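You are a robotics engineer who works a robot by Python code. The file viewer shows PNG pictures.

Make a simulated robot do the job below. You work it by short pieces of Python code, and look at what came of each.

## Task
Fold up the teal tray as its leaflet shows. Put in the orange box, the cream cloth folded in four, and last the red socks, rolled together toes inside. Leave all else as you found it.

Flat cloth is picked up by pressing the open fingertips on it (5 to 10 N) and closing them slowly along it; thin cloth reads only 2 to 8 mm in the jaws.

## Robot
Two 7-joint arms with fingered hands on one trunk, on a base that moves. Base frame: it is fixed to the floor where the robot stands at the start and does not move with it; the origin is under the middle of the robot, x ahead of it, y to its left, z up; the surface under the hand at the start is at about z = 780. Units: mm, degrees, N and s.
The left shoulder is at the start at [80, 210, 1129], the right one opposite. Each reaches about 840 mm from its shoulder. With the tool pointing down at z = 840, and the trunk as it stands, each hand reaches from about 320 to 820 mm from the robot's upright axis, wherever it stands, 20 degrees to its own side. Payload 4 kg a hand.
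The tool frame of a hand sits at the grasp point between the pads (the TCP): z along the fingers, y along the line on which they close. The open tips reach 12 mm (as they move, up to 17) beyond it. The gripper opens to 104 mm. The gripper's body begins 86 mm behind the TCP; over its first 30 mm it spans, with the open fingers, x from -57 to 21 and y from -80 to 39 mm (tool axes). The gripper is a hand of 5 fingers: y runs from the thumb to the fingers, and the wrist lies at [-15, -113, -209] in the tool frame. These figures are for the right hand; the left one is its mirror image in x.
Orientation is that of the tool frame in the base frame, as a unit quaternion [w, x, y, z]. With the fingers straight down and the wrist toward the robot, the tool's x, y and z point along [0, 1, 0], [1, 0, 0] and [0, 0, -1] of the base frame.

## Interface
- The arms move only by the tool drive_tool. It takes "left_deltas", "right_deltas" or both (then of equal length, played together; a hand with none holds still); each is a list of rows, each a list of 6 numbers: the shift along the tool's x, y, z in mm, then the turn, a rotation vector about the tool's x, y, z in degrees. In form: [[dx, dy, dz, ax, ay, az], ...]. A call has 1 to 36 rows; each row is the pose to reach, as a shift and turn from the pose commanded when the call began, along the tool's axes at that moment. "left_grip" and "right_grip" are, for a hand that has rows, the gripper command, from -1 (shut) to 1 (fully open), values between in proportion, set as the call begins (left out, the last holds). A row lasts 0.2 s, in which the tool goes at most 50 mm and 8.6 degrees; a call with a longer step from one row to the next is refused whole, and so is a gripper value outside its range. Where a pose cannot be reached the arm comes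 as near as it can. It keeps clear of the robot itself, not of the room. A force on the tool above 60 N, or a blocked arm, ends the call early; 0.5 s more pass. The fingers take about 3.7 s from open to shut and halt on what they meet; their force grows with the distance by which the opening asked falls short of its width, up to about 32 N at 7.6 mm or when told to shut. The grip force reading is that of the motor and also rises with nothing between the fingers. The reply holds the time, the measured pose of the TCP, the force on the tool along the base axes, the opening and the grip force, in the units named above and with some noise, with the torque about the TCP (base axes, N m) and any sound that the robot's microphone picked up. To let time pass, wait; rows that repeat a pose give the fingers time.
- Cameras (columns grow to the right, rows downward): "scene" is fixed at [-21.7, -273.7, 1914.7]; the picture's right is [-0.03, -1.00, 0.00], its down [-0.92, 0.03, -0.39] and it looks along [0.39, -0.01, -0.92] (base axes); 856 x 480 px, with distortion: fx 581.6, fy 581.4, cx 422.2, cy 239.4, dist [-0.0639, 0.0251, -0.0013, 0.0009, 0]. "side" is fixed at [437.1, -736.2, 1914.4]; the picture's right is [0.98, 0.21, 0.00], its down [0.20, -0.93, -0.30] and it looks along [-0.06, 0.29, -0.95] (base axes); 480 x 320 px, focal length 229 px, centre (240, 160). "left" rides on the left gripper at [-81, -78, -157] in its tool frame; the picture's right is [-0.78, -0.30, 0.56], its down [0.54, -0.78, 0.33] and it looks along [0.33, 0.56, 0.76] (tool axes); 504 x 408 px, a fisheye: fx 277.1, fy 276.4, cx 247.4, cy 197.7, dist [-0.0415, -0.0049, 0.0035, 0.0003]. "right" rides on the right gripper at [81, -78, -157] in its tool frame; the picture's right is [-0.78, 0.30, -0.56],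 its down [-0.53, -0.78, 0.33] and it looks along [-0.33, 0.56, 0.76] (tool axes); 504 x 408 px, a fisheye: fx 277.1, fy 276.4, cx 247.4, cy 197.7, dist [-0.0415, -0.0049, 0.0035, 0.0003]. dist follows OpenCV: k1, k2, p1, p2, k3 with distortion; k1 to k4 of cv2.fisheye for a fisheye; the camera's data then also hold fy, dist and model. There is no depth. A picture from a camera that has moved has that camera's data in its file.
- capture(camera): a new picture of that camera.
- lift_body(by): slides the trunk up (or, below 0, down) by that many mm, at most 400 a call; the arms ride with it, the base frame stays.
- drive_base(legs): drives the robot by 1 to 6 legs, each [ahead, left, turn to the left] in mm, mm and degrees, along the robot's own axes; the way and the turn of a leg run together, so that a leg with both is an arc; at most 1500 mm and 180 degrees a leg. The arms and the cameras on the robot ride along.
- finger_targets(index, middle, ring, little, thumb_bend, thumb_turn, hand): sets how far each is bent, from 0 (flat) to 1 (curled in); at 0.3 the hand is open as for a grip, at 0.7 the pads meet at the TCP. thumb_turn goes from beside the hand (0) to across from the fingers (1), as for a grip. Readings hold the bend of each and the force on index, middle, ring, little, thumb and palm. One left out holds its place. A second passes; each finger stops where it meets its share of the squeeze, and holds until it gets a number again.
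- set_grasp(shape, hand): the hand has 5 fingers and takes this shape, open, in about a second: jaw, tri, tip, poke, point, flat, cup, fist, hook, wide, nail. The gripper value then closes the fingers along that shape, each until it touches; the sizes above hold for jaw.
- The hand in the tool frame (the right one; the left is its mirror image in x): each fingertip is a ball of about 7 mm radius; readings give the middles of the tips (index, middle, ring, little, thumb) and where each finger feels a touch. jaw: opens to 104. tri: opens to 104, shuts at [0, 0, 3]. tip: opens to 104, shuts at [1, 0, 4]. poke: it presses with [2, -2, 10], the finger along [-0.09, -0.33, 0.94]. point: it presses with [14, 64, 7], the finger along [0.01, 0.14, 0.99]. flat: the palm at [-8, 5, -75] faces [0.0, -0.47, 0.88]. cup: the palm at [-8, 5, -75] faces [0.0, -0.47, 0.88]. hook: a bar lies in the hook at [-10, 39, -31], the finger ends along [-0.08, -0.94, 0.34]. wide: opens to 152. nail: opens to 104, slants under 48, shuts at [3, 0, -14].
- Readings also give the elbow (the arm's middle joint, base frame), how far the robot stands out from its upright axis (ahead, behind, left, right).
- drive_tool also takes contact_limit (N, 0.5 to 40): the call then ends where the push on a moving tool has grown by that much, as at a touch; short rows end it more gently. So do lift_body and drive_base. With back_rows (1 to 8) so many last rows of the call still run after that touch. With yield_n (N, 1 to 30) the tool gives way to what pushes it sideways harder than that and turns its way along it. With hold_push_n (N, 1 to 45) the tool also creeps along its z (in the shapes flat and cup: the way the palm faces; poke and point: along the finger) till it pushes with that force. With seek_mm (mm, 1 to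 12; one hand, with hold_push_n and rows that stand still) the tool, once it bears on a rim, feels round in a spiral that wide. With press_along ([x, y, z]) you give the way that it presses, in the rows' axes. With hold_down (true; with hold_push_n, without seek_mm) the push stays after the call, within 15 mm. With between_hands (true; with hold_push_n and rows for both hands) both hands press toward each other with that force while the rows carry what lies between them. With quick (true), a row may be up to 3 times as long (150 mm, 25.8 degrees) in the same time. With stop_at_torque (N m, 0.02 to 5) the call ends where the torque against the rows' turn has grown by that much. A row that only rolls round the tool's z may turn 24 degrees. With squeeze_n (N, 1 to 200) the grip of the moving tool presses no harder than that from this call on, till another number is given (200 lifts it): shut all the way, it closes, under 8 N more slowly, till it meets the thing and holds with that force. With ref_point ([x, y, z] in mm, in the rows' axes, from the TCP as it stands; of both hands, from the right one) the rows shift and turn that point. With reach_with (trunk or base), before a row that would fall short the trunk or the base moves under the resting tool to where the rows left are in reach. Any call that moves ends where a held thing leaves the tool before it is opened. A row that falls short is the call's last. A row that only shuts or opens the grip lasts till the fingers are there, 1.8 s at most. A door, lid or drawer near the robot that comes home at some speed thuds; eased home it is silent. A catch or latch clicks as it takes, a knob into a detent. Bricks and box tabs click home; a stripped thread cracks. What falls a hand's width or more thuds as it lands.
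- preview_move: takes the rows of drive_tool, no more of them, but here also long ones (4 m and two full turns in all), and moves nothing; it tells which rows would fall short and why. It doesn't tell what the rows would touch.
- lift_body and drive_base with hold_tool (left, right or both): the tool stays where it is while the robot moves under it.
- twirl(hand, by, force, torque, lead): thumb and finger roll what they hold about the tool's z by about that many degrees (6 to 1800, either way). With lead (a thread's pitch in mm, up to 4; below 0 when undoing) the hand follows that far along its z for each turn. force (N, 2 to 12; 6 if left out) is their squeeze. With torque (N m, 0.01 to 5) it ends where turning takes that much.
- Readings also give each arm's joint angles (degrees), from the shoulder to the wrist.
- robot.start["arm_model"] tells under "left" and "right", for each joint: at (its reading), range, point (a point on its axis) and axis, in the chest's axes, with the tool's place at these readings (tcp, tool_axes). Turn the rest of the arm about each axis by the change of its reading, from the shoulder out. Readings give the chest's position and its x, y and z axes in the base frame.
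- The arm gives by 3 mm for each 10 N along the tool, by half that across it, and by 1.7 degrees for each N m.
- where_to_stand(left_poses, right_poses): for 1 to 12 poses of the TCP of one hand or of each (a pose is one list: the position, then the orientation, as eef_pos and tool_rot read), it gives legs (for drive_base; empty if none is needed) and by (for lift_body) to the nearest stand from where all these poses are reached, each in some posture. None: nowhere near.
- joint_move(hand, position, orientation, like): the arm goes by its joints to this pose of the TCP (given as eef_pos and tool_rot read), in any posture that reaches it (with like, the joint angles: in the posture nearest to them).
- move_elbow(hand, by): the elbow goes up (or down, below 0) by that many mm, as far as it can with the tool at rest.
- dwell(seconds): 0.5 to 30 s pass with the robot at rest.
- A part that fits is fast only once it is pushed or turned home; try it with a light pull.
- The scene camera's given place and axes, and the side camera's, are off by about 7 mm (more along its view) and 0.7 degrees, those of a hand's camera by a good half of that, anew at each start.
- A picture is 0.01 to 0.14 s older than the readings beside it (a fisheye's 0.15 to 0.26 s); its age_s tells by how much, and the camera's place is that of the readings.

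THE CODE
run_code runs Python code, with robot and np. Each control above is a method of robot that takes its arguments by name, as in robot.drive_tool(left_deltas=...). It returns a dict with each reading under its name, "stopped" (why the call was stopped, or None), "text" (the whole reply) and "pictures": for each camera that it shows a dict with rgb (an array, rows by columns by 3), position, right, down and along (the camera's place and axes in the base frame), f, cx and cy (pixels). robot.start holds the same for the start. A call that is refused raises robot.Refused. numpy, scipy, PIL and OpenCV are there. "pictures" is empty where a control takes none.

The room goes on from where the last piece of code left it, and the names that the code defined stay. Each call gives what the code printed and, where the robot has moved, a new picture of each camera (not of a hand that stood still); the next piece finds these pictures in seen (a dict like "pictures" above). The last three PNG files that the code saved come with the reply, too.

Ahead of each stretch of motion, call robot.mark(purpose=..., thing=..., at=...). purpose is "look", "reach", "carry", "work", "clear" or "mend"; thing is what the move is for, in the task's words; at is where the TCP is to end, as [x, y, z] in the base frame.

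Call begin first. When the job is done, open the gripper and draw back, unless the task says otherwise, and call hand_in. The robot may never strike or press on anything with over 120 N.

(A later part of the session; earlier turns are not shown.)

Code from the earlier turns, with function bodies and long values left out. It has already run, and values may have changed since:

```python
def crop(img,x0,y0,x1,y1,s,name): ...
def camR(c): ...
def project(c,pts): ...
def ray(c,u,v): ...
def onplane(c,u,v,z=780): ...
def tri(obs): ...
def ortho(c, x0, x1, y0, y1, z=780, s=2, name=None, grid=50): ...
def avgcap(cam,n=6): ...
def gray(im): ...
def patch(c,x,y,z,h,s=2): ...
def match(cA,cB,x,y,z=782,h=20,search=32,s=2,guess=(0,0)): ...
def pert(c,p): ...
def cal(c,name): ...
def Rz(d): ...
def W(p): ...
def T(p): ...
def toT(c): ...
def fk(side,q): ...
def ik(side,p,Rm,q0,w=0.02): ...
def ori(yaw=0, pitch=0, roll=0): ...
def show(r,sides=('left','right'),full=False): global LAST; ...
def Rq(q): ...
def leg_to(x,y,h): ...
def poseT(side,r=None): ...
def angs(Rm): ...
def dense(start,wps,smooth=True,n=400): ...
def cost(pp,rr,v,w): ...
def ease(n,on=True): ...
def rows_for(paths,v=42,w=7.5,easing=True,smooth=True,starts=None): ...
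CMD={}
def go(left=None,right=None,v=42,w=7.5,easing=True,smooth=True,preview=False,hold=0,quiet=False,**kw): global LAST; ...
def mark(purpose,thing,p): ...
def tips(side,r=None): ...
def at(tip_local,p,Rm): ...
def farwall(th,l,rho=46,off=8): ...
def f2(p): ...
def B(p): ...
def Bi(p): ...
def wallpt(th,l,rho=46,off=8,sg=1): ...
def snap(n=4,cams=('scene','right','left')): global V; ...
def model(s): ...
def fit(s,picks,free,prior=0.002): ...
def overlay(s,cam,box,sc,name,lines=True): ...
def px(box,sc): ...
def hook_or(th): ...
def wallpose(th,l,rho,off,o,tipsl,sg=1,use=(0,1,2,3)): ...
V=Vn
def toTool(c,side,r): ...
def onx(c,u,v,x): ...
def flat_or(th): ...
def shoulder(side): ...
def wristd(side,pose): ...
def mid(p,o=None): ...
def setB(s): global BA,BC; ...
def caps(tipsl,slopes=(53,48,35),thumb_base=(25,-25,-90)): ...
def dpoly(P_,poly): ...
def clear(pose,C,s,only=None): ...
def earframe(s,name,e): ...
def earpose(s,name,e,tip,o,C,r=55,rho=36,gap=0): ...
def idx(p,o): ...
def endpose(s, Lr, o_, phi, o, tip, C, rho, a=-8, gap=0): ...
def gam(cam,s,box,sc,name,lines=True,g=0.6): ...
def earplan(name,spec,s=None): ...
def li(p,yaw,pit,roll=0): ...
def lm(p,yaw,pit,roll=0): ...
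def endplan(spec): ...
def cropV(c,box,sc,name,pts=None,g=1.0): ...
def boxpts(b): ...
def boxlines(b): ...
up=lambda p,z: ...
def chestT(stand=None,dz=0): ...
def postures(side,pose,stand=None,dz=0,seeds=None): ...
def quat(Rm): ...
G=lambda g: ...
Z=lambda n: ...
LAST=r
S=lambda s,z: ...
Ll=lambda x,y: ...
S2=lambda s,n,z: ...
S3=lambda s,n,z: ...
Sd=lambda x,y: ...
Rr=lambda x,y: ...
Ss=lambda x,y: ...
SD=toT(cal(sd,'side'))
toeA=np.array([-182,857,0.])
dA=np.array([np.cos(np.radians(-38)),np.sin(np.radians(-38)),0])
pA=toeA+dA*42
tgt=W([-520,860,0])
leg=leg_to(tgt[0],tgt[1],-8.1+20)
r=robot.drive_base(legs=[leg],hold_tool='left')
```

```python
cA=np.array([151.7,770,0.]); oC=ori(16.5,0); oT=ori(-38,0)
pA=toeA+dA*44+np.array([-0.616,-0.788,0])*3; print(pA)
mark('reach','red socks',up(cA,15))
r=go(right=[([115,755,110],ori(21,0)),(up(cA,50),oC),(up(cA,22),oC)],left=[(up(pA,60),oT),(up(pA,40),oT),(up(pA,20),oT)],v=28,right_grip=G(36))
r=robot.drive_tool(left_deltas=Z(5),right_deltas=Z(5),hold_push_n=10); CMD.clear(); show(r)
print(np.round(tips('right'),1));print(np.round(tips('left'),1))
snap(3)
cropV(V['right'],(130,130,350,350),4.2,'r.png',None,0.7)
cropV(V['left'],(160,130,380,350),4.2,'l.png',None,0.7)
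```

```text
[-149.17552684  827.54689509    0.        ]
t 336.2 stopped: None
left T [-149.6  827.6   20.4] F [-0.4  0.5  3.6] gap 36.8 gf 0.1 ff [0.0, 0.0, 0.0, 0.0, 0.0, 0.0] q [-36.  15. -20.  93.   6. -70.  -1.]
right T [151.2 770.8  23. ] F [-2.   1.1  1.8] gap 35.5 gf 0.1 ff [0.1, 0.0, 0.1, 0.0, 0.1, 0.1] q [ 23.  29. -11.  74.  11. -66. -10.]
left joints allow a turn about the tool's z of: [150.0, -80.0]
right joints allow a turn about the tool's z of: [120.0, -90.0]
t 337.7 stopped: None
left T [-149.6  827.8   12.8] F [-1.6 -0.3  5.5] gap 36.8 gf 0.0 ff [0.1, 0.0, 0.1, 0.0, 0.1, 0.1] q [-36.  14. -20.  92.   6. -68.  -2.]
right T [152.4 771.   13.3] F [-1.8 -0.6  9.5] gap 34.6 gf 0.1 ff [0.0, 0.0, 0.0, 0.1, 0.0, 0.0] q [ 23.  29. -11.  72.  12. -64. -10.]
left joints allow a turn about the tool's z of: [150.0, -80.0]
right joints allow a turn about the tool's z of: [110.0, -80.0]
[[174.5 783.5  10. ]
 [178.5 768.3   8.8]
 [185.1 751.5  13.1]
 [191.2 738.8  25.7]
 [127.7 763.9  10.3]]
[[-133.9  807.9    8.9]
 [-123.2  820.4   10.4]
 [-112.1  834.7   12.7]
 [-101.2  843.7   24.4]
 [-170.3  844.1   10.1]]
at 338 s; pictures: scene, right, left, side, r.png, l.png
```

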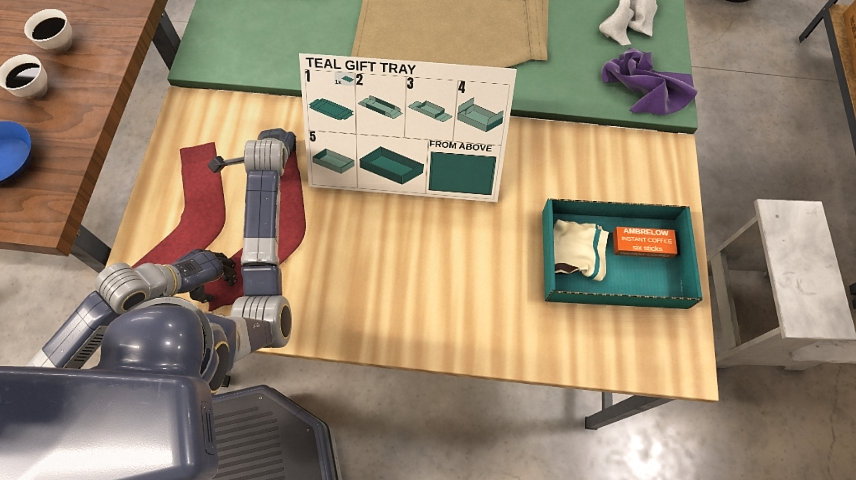

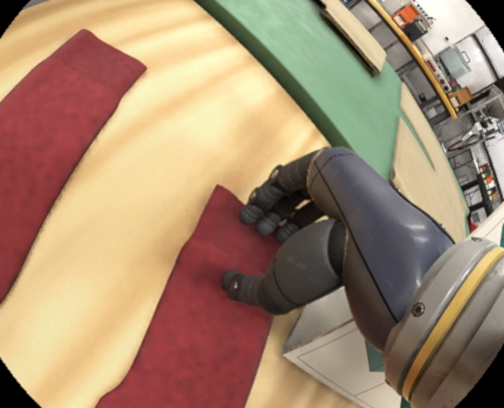

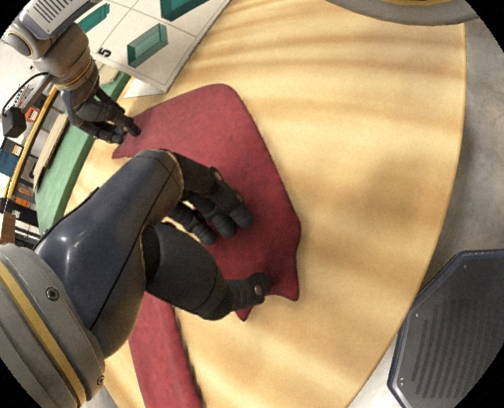

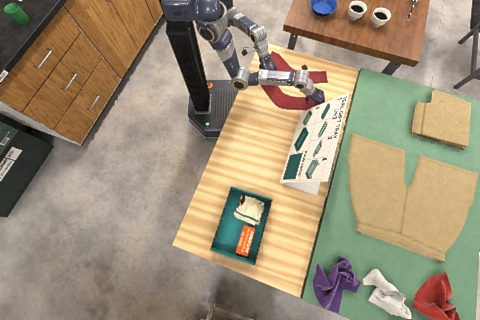

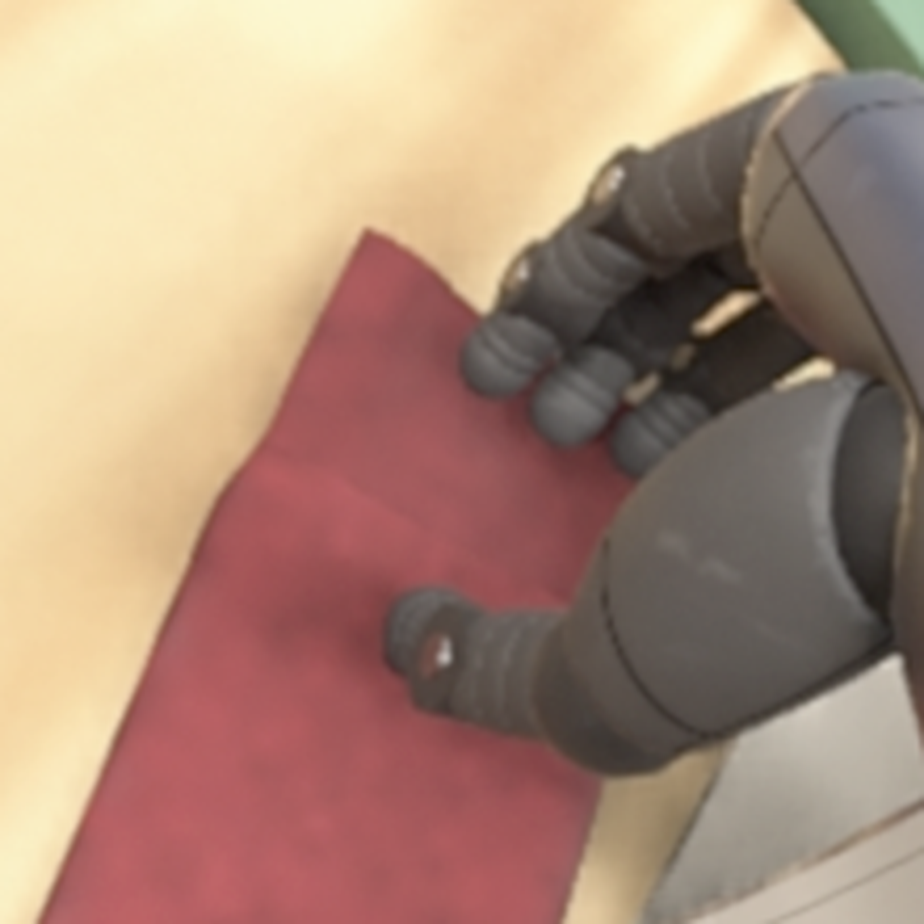

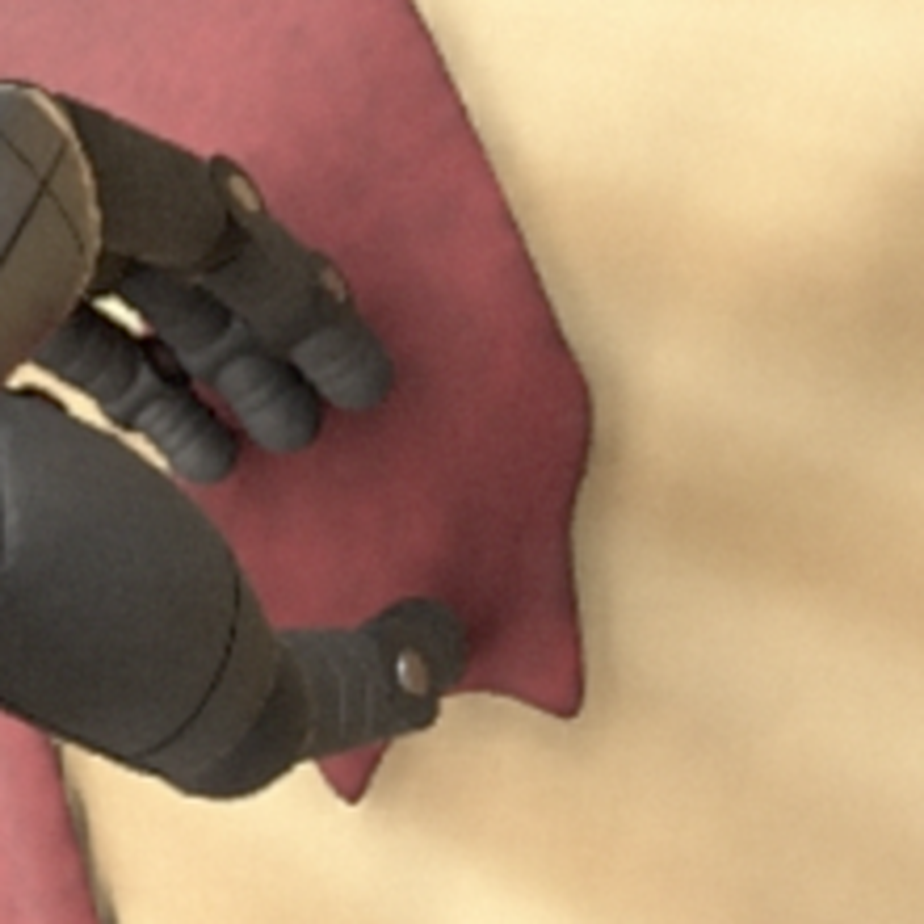

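```python
mark('work','red socks',up(cA,13))
r=robot.drive_tool(left_deltas=Z(3),right_deltas=Z(3),hold_push_n=10); show(r)
sh=[min(1,(i+1)/7)*13 for i in range(10)]
r=robot.drive_tool(left_deltas=[[0,s,0,0,0,0] for s in sh],right_deltas=[[0,-s,0,0,0,0] for s in sh],hold_push_n=10,left_grip=-1,right_grip=-1,squeeze_n=7); show(r)
print(np.round(tips('right'),1));print(np.round(tips('left'),1))
snap(3)
cropV(V['right'],(130,130,350,350),4.2,'r.png',None,0.7)
cropV(V['left'],(160,130,380,350),4.2,'l.png',None,0.7)
```

```text
t 338.8 stopped: None
left T [-149.4  827.4   12.8] F [-0.8  0.1  9.7] gap 35.7 gf 0.0 ff [0.1, 0.0, 0.0, 0.0, 0.0, 0.0] q [-36.  14. -20.  92.   6. -68.  -2.]
right T [152.2 770.8  13.2] F [-1.7 -0.7  9.6] gap 36.1 gf 0.1 ff [0.0, 0.1, 0.1, 0.0, 0.1, 0.1] q [ 23.  29. -11.  72.  11. -64. -10.]
left joints allow a turn about the tool's z of: [150.0, -80.0]
right joints allow a turn about the tool's z of: [110.0, -80.0]
t 341.3 stopped: None
left T [-138.8  819.    12.7] F [-2.6  1.7 11.2] gap 0.0 gf 7.1 ff [0.0, 0.0, 0.0, 0.0, 0.0, 0.1] q [-36.  17. -20.  89.   6. -67.  -1.]
right T [140.3 767.3  14.3] F [-1.4  1.3 10.4] gap 0.0 gf 6.8 ff [0.1, 0.1, 0.0, 0.0, 0.0, 0.0] q [ 23.  27. -10.  75.  11. -65. -10.]
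left joints allow a turn about the tool's z of: [140.0, -80.0]
right joints allow a turn about the tool's z of: [120.0, -90.0]
[[143.7 775.    9.4]
 [146.5 757.3   8.9]
 [148.1 741.   13.9]
 [154.4 726.9  26. ]
 [130.3 764.9   9.9]]
[[-140.5  812.7    8.3]
 [-130.9  826.3    9.4]
 [-121.8  841.3   12.4]
 [-110.7  851.6   24.7]
 [-141.9  823.5    9. ]]
at 341 s; pictures: scene, right, left, side, r.png, l.png
```

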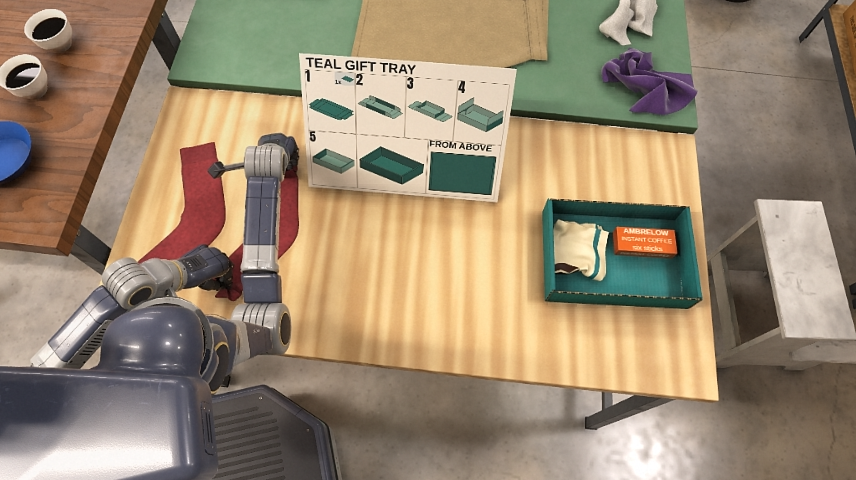

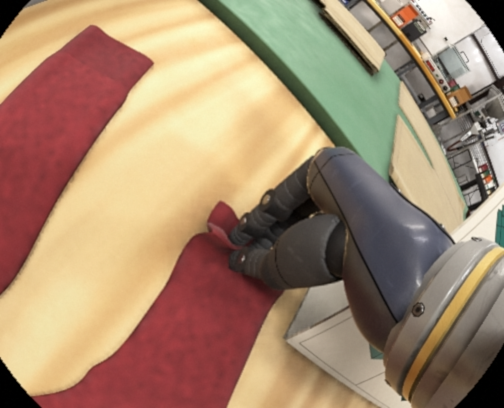

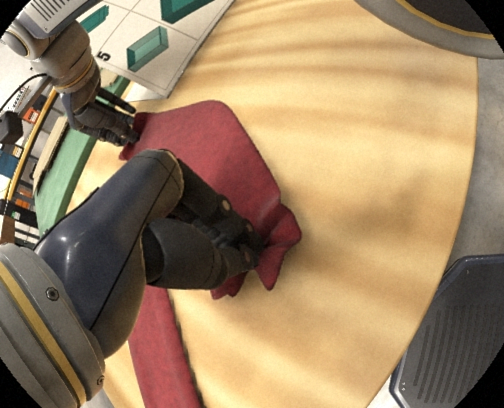

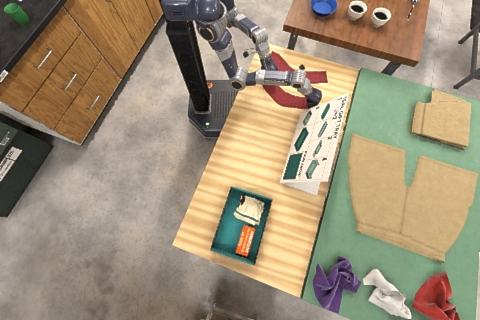

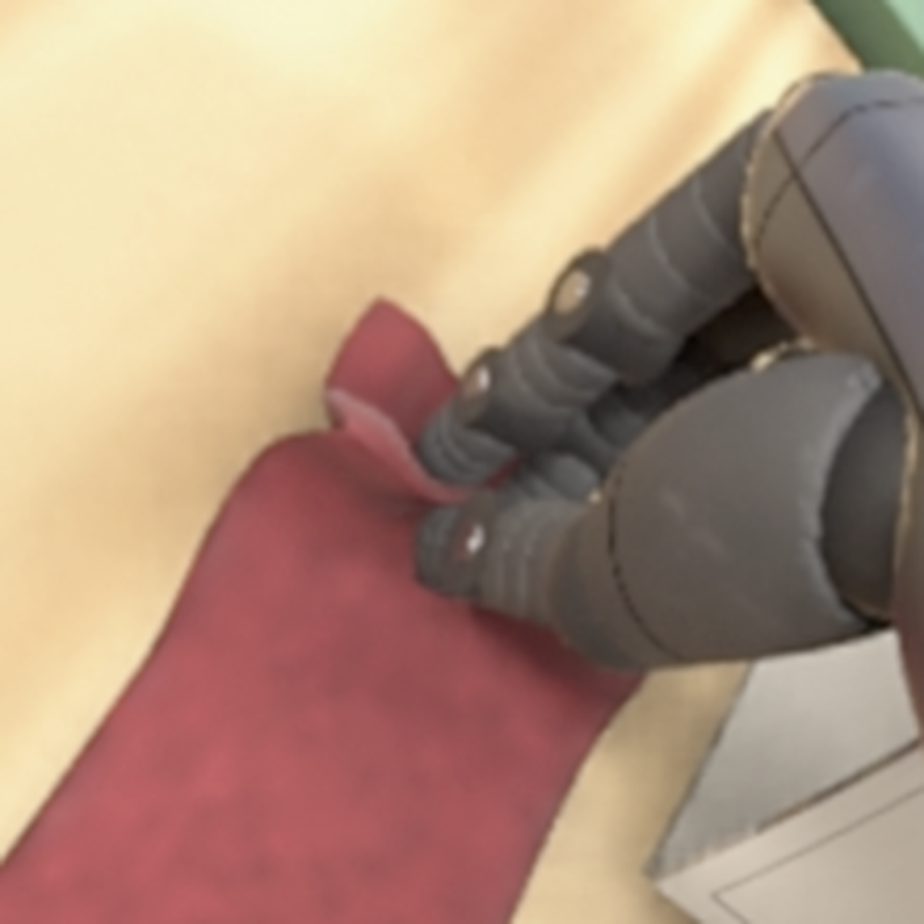

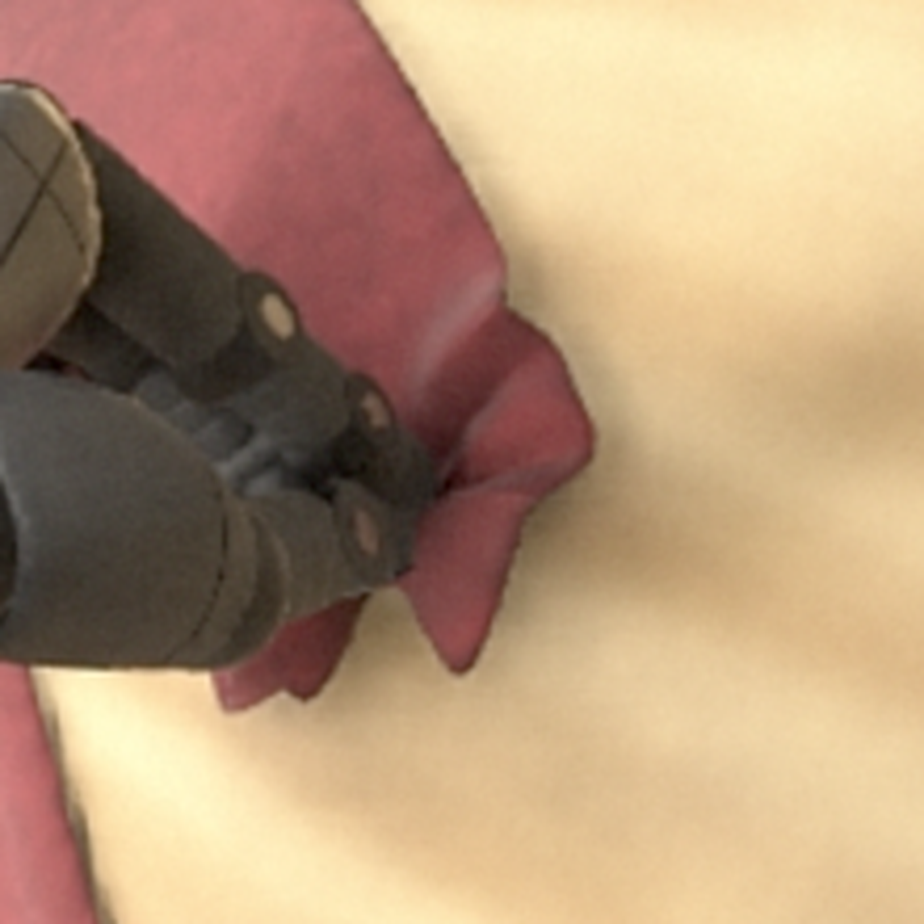

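```python
RB=np.array([139.1,956.4,0]); LB=np.array([-132.8,985.1,0])
mark('carry','red socks',up(RB,18))
r=robot.drive_tool(left_deltas=[[0,0,-1,0,0,0],[0,0,-2.5,0,0,0]],right_deltas=[[0,0,-1,0,0,0],[0,0,-2.5,0,0,0]],left_grip=-1,right_grip=-1,squeeze_n=18); show(r); CMD.clear()
Rp=[([139,769,40],ori(16.5,0)),([136,795,80],ori(17,0)),([135,860,100],ori(18.5,0))]
Lp=[([-137,820,40],ori(-38,0)),([-133,843,80],ori(-37,0)),([-130,900,100],ori(-36,0))]
r=go(left=Lp,right=Rp,v=18)
snap(3)
cropV(V['right'],(0,100,350,408),2.8,'r.png',None,0.7)
cropV(V['left'],(60,40,400,380),2.8,'l.png',None,0.7)
cropV(V['scene'],(100,110,340,330),4,'s.png',None,0.9)
```

```text
t 342.2 stopped: None
left T [-138.6  819.6   13. ] F [-0.9  1.3  7.6] gap 0.0 gf 18.2 ff [0.0, 0.0, 0.0, 0.0, 0.0, 0.0] q [-36.  17. -20.  89.   6. -68.  -1.]
right T [139.8 767.2  14.3] F [ 0.2 -0.3  5.8] gap 0.0 gf 18.1 ff [0.1, 0.1, 0.1, 0.0, 0.0, 0.0] q [ 23.  27. -10.  76.  11. -65. -10.]
left joints allow a turn about the tool's z of: [140.0, -80.0]
right joints allow a turn about the tool's z of: [120.0, -90.0]
t 345.5 stopped: None
left T [-130.2  899.9   97.8] F [ 1.9 -1.2  4.3] gap 0.0 gf 2.9 ff [0.1, 0.0, 0.0, 0.1, 0.0, 0.0] q [-27.  19. -15. 104.  13. -86. -10.]
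right T [134.4 859.5  96. ] F [-0.2 -1.5  0.1] gap 0.0 gf 18.4 ff [0.1, 0.0, 0.1, 0.1, 0.0, 0.1] q [ 12.  35. -14.  80.   6. -78.   4.]
left joints allow a turn about the tool's z of: [150.0, -130.0]
right joints allow a turn about the tool's z of: [120.0, -100.0]
at 345 s; pictures: scene, right, left, side, r.png, l.png, s.png
```

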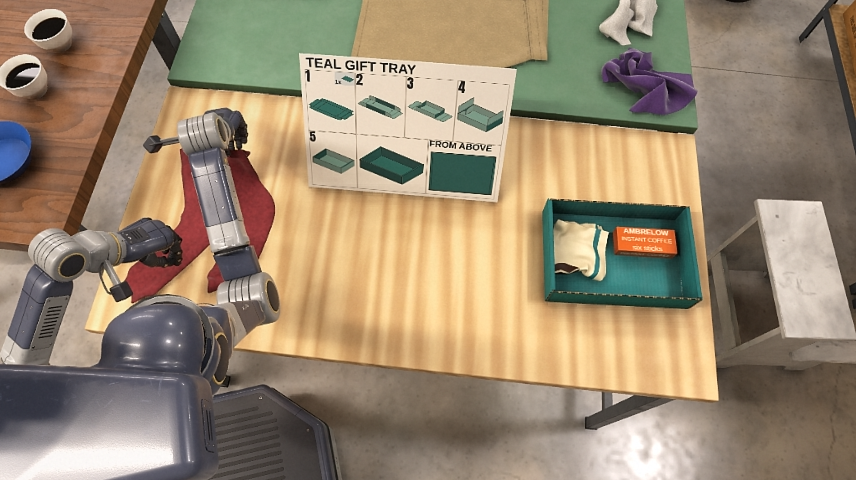

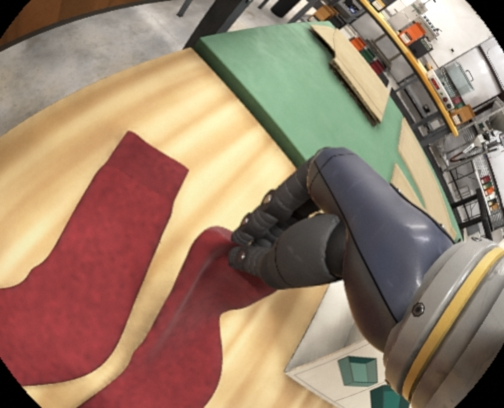

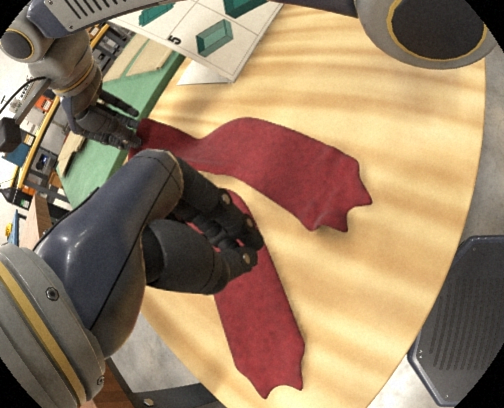

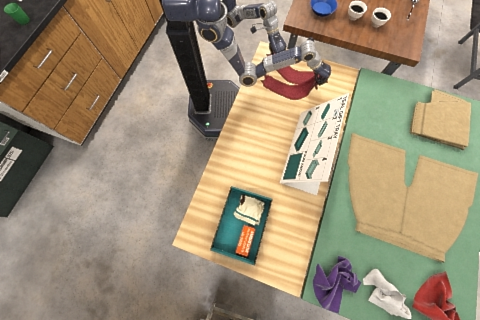

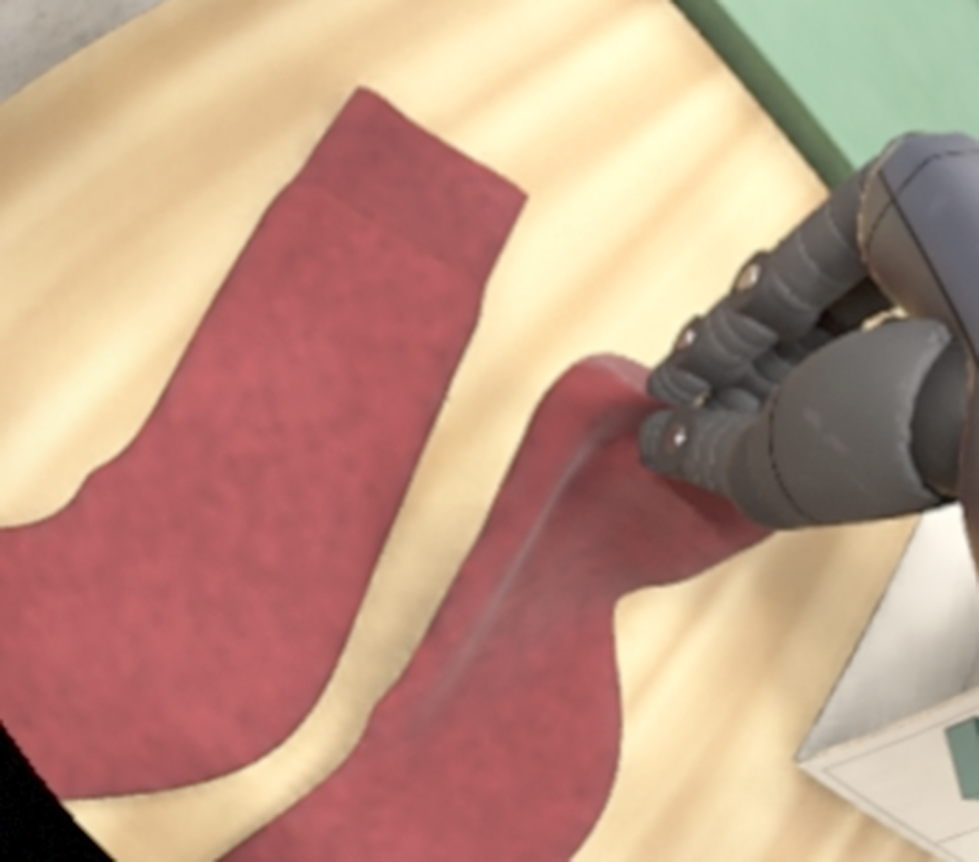

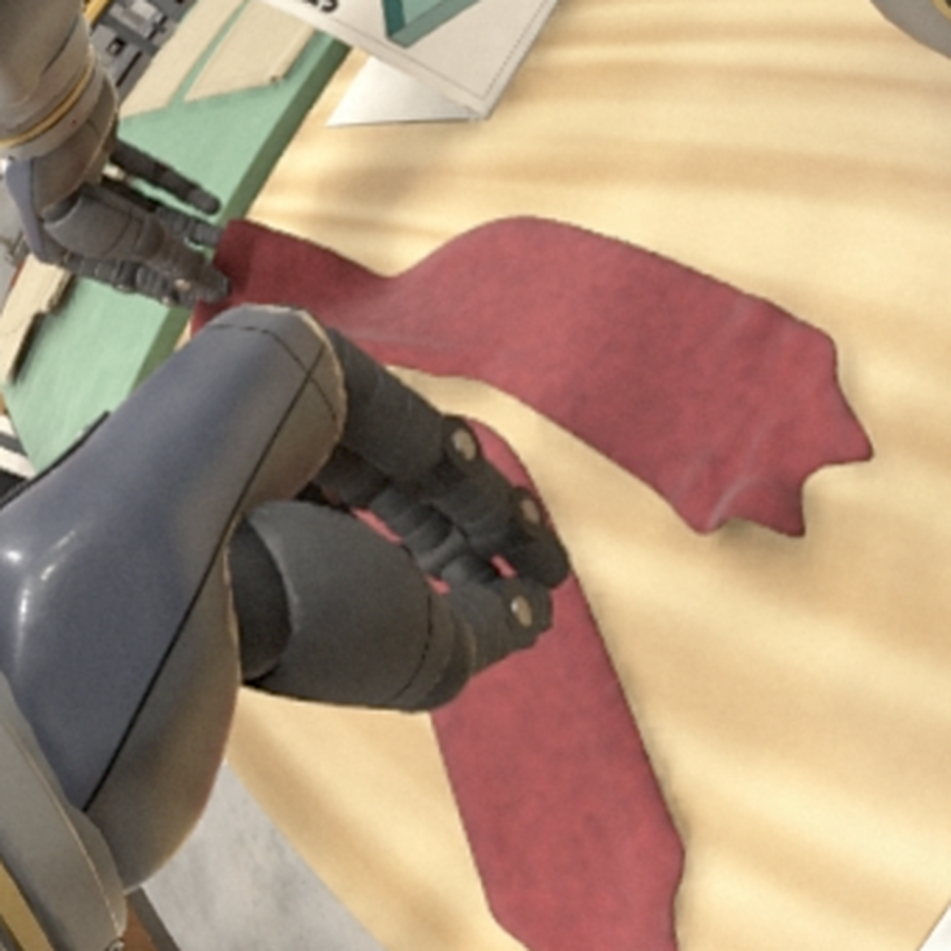

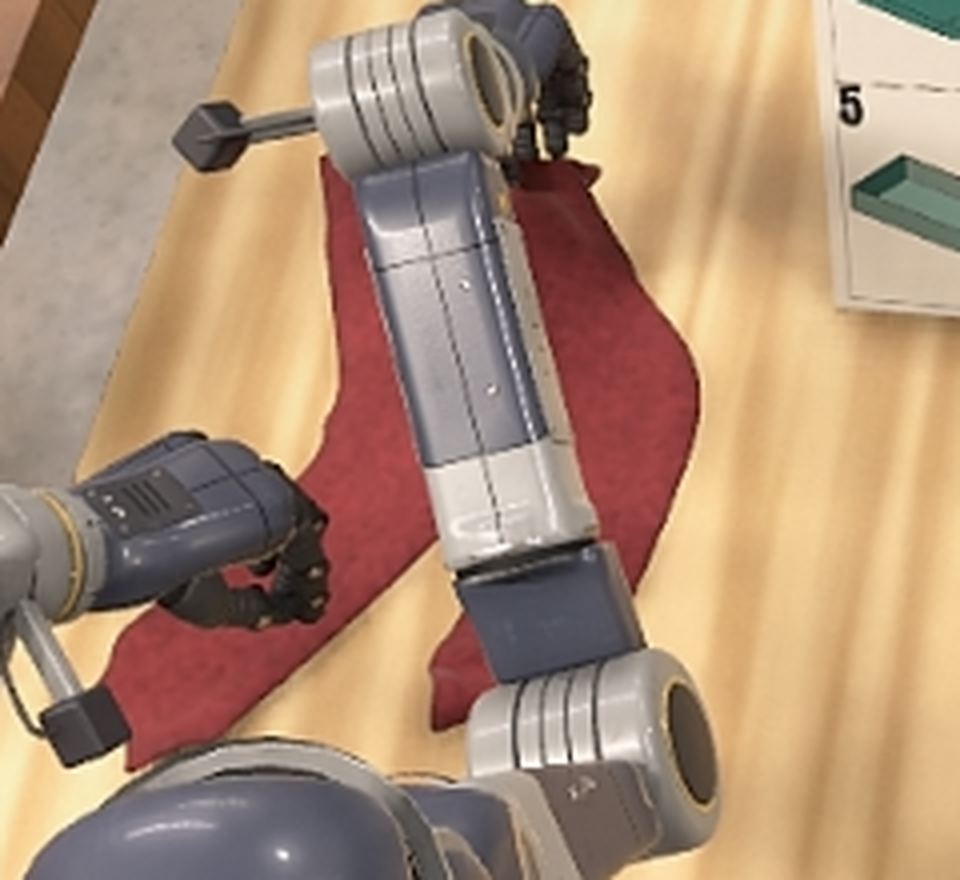

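```python
snap(5)
ortho(V['left'],-240,160,680,1080,4,2.4,'o2.png',20)
ortho(V['right'],-100,260,680,1080,4,2.4,'o1.png',20)
print(LAST['left_fingertips'],LAST['right_fingertips'])
```

```text
[[-7.4, 3.4, 3.7], [10.7, 3.2, 3.8], [28.5, 3.0, 0.3], [42.3, 6.3, -11.8], [2.0, -4.2, 2.4]] [[5.5, 6.5, 4.8], [-10.6, 2.1, 4.9], [-27.4, -0.1, 0.4], [-42.8, 2.0, -11.7], [1.2, -8.0, 4.3]]
at 345 s; pictures: o2.png, o1.png
```

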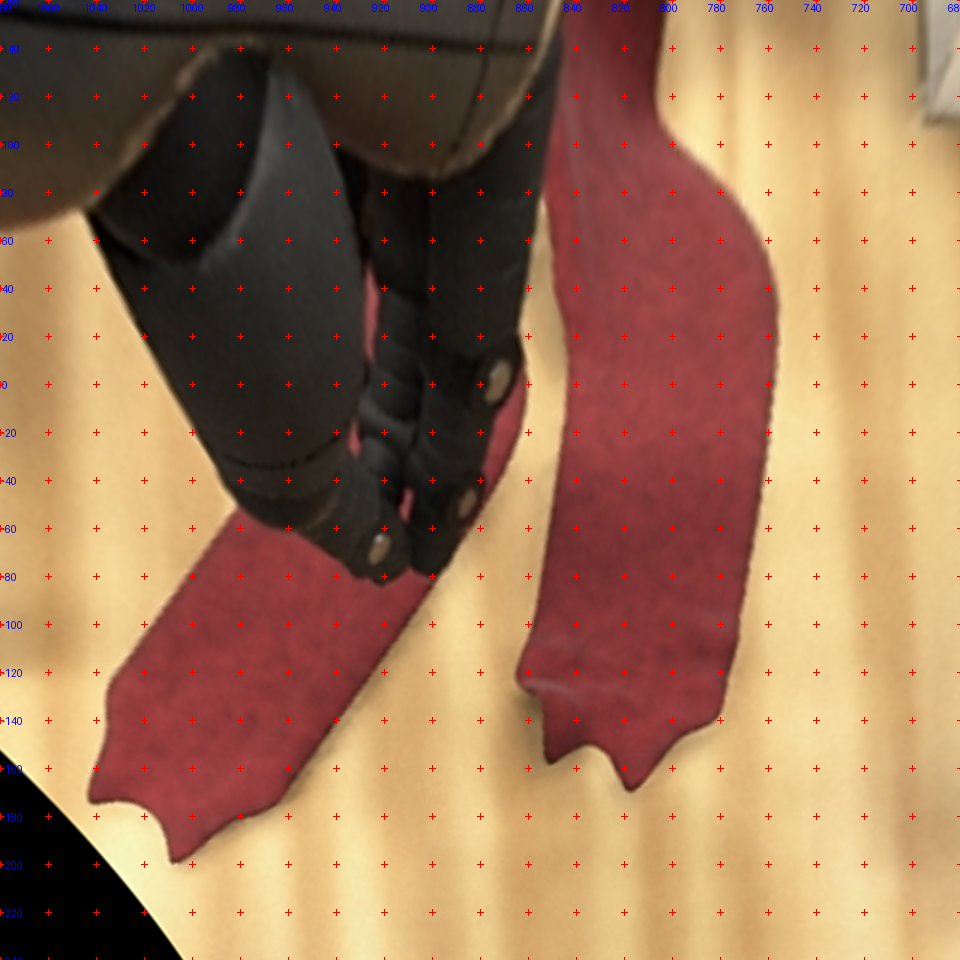

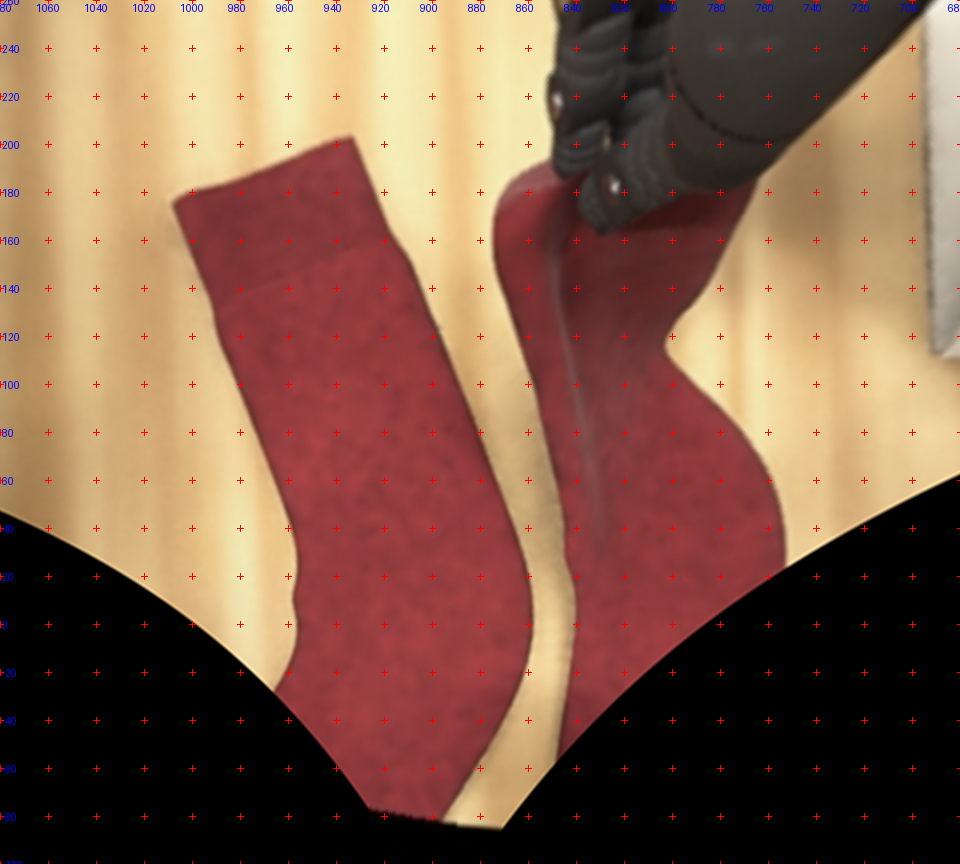

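```python
def armpts(side,r=None):
    r=r or LAST; c,Rc=chestT(); q=np.array(r[side+'_joint angles']); return np.array([c+Rc@p for p in fk(side,q)[2]])
print(np.round(armpts('right'))); print(T(LAST['right_elbow']))
def segd(p,a,b):
    t=np.clip((p-a)@(b-a)/((b-a)@(b-a)),0,1); return np.linalg.norm(p-a-t*(b-a))
AP=armpts('right')
for yaw in(-8,-15,-22,-30):
  for pit in(0,):
    P=np.array([-103,816,13.]); cam=P+ori(yaw,pit)@np.array([-81,-78,-157.])
    print(yaw,np.round(cam),[round(segd(cam,AP[i],AP[j])) for i,j in((1,3),(3,5))])
cam=np.array([-149,827.5,13])+ori(-38,0)@np.array([-81,-78,-157.]); print(cam)
```

```text
[[-371.  694.  490.]
 [-371.  694.  420.]
 [-319.  701.  346.]
 [-214.  710.  164.]
 [-142.  742.  222.]
 [  30.  812.  307.]
 [  70.  825.  251.]]
[-213.79616646  708.74655499  163.        ]
-8 [-192.  747.  170.] [44, 28]
-15 [-199.  758.  170.] [51, 40]
-22 [-206.  770.  170.] [61, 53]
-30 [-211.  785.  170.] [76, 69]
[-260.33341828  811.69272403  170.        ]
at 345 s; pictures: none, as the robot has not moved
```

```python
pA2=np.array([-103,815,0.]); oT2=ori(-17,0)
mark('mend','red socks',up(pA2,13))
r=robot.move_elbow(hand='right',by=70); show(r,('right',)); CMD.pop('right',None)
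AP=armpts('right'); print(np.round(AP))
for z in(13,60,98):
    cam=up(pA2,z)+oT2@np.array([-81,-78,-157.]); print(np.round(cam),[round(segd(cam,AP[i],AP[j])) for i,j in((1,3),(3,5))])
print(np.round(armpts('left')))
```

```text
t 347.2 stopped: None
right T [134.9 859.3  95.8] F [-0.3  1.2  0.1] gap 0.0 gf 17.9 ff [0.0, 0.1, 0.0, 0.1, 0.0, 0.0] q [ 41.  52. -66.  80.  30. -70.  29.]
[[-370.  694.  489.]
 [-370.  694.  419.]
 [-304.  668.  364.]
 [-160.  592.  229.]
 [-108.  668.  263.]
 [  30.  812.  307.]
 [  70.  824.  251.]]
[-201.  760.  170.] [176, 164]
[-201.  760.  217.] [155, 146]
[-201.  760.  255.] [142, 141]
[[-514. 1089.  489.]
 [-514. 1089.  419.]
 [-484. 1085.  334.]
 [-433. 1083.  129.]
 [-371. 1052.  198.]
 [-215.  981.  308.]
 [-181.  956.  252.]]
at 347 s; pictures: scene, side
```

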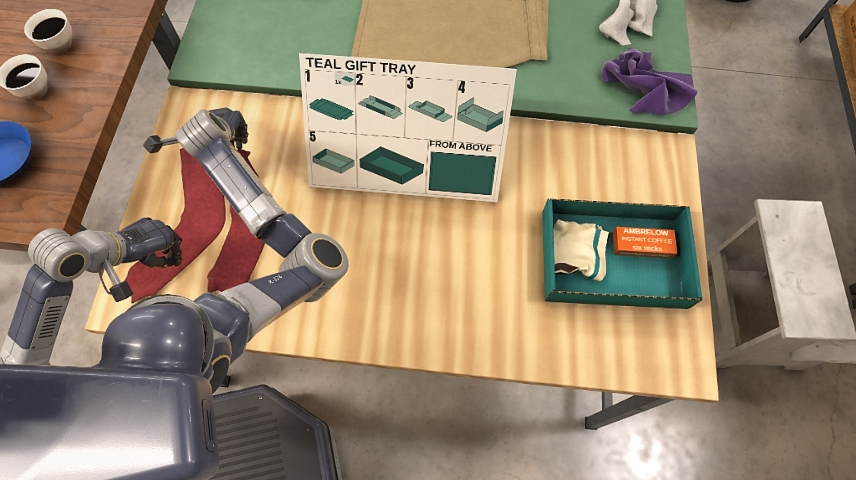

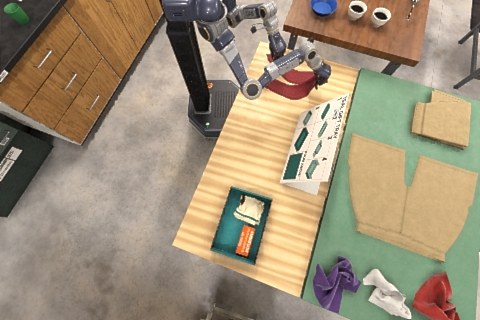

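```python
oT2=ori(-10,0)
r=go(left=[([-115,845,72],ori(-20,0)),(up(pA2,38),oT2),(up(pA2,17),oT2)],v=20,left_grip=G(56),hold=1)
r=robot.drive_tool(left_deltas=Z(6),hold_push_n=11); CMD.pop('left',None); show(r,('left',))
print(np.round(tips('left'),1))
snap(3)
cropV(V['left'],(160,130,380,350),4.2,'l.png',None,0.7)
```

```text
t 350.2 stopped: None
left T [-103.4  815.7   15.1] F [-0.3  0.7  2.5] gap 56.2 gf 0.1 ff [0.0, 0.0, 0.0, 0.1, 0.0, 0.1] q [-44.  23. -20.  82. -12. -72.  35.]
left joints allow a turn about the tool's z of: [140.0, -80.0]
t 351.6 stopped: None
left T [-102.9  815.6   12.7] F [ 0.3  0.5 11.9] gap 56.2 gf 0.1 ff [0.0, 0.1, 0.1, 0.0, 0.0, 0.0] q [-43.  23. -20.  81. -12. -72.  35.]
left joints allow a turn about the tool's z of: [140.0, -80.0]
[[ -69.6  803.3    9.2]
 [ -66.2  821.     8.6]
 [ -62.8  836.7   12.3]
 [ -58.   851.7   24.4]
 [-137.8  821.7    9.2]]
at 352 s; pictures: scene, left, side, l.png
```

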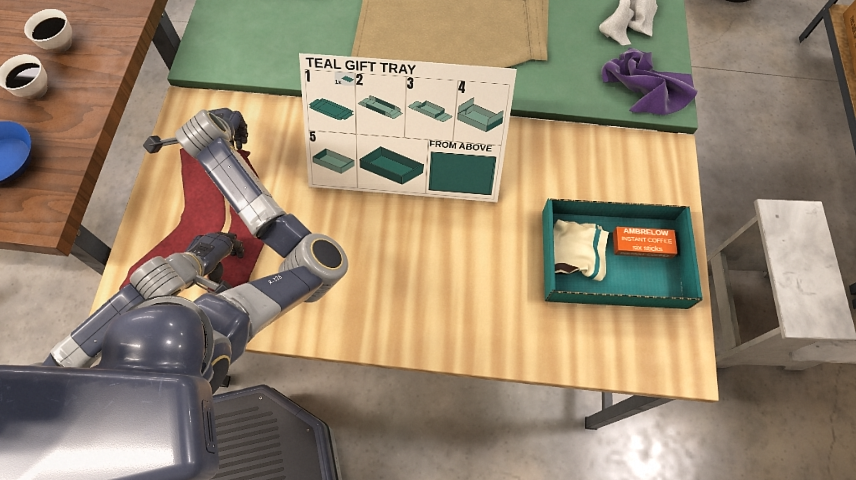

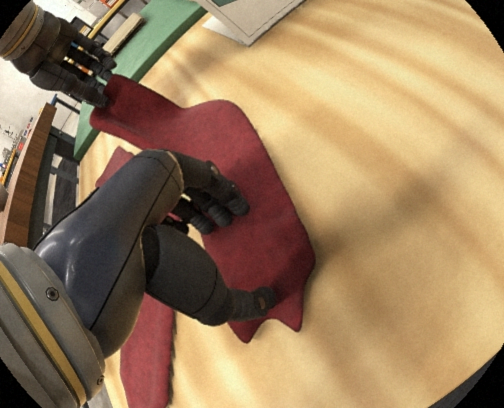

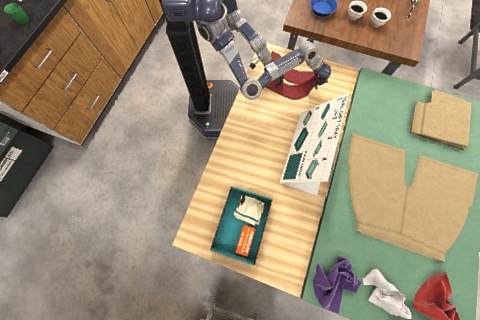

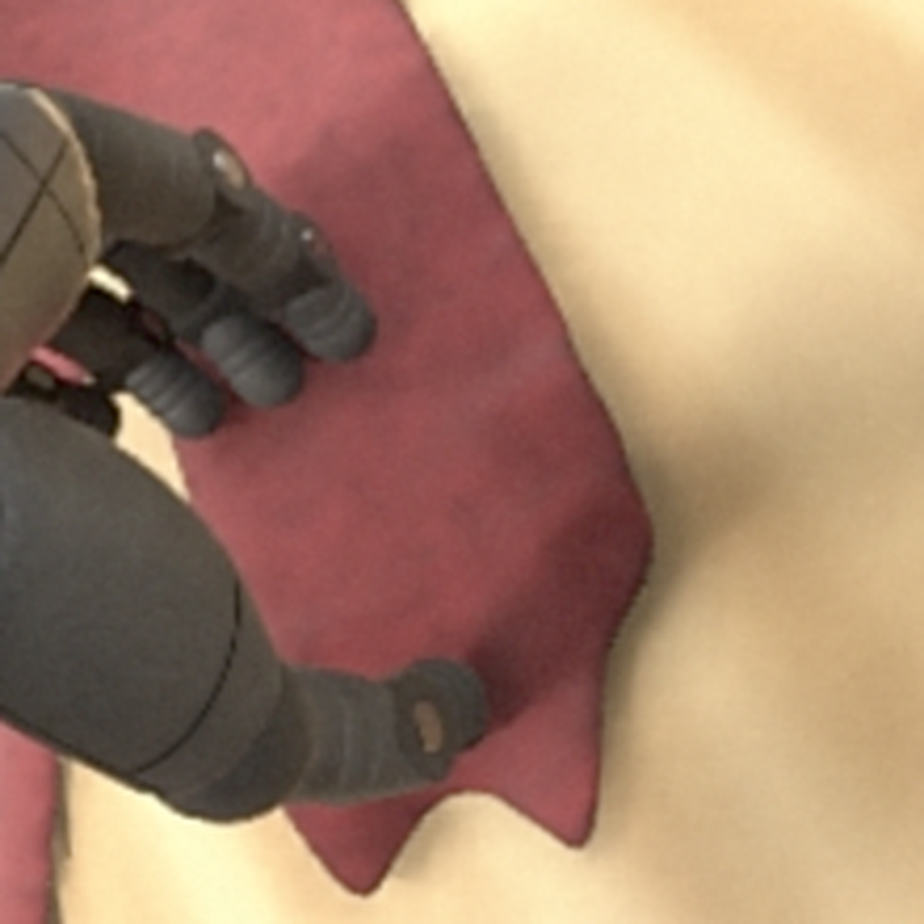

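```python
sh=[min(1,(i+1)/10)*12 for i in range(14)]
r=robot.drive_tool(left_deltas=[[0,s,0,0,0,0] for s in sh],hold_push_n=10,left_grip=-1,squeeze_n=7); show(r,('left',))
def tipd(side,r=None):
    r=r or LAST; t=np.array(r[side+'_fingertips']); return np.round(np.linalg.norm(t[:3]-t[4],axis=1),1)
print(np.round(tips('left'),1),tipd('left'),tipd('right'))
snap(3)
cropV(V['left'],(160,130,380,350),4.2,'l.png',None,0.7)
cropV(V['scene'],(150,190,300,320),6,'s.png',None,0.7)
```

```text
t 354.7 stopped: None
left T [-91.1 813.2  13.5] F [-2.2 -1.1 10.4] gap 0.0 gf 7.0 ff [0.0, 0.0, 0.0, 0.1, 0.1, 0.0] q [-43.  25. -20.  79. -12. -71.  34.]
left joints allow a turn about the tool's z of: [130.0, -70.0]
[[ -87.4  806.7    9.2]
 [ -85.8  823.5   10. ]
 [ -86.3  839.6   12.1]
 [ -81.   855.8   24.9]
 [-101.8  815.5    8.6]] [16.9 17.9 28.9] [15.1 15.5 29.9]
at 356 s; pictures: scene, left, side, l.png, s.png
```

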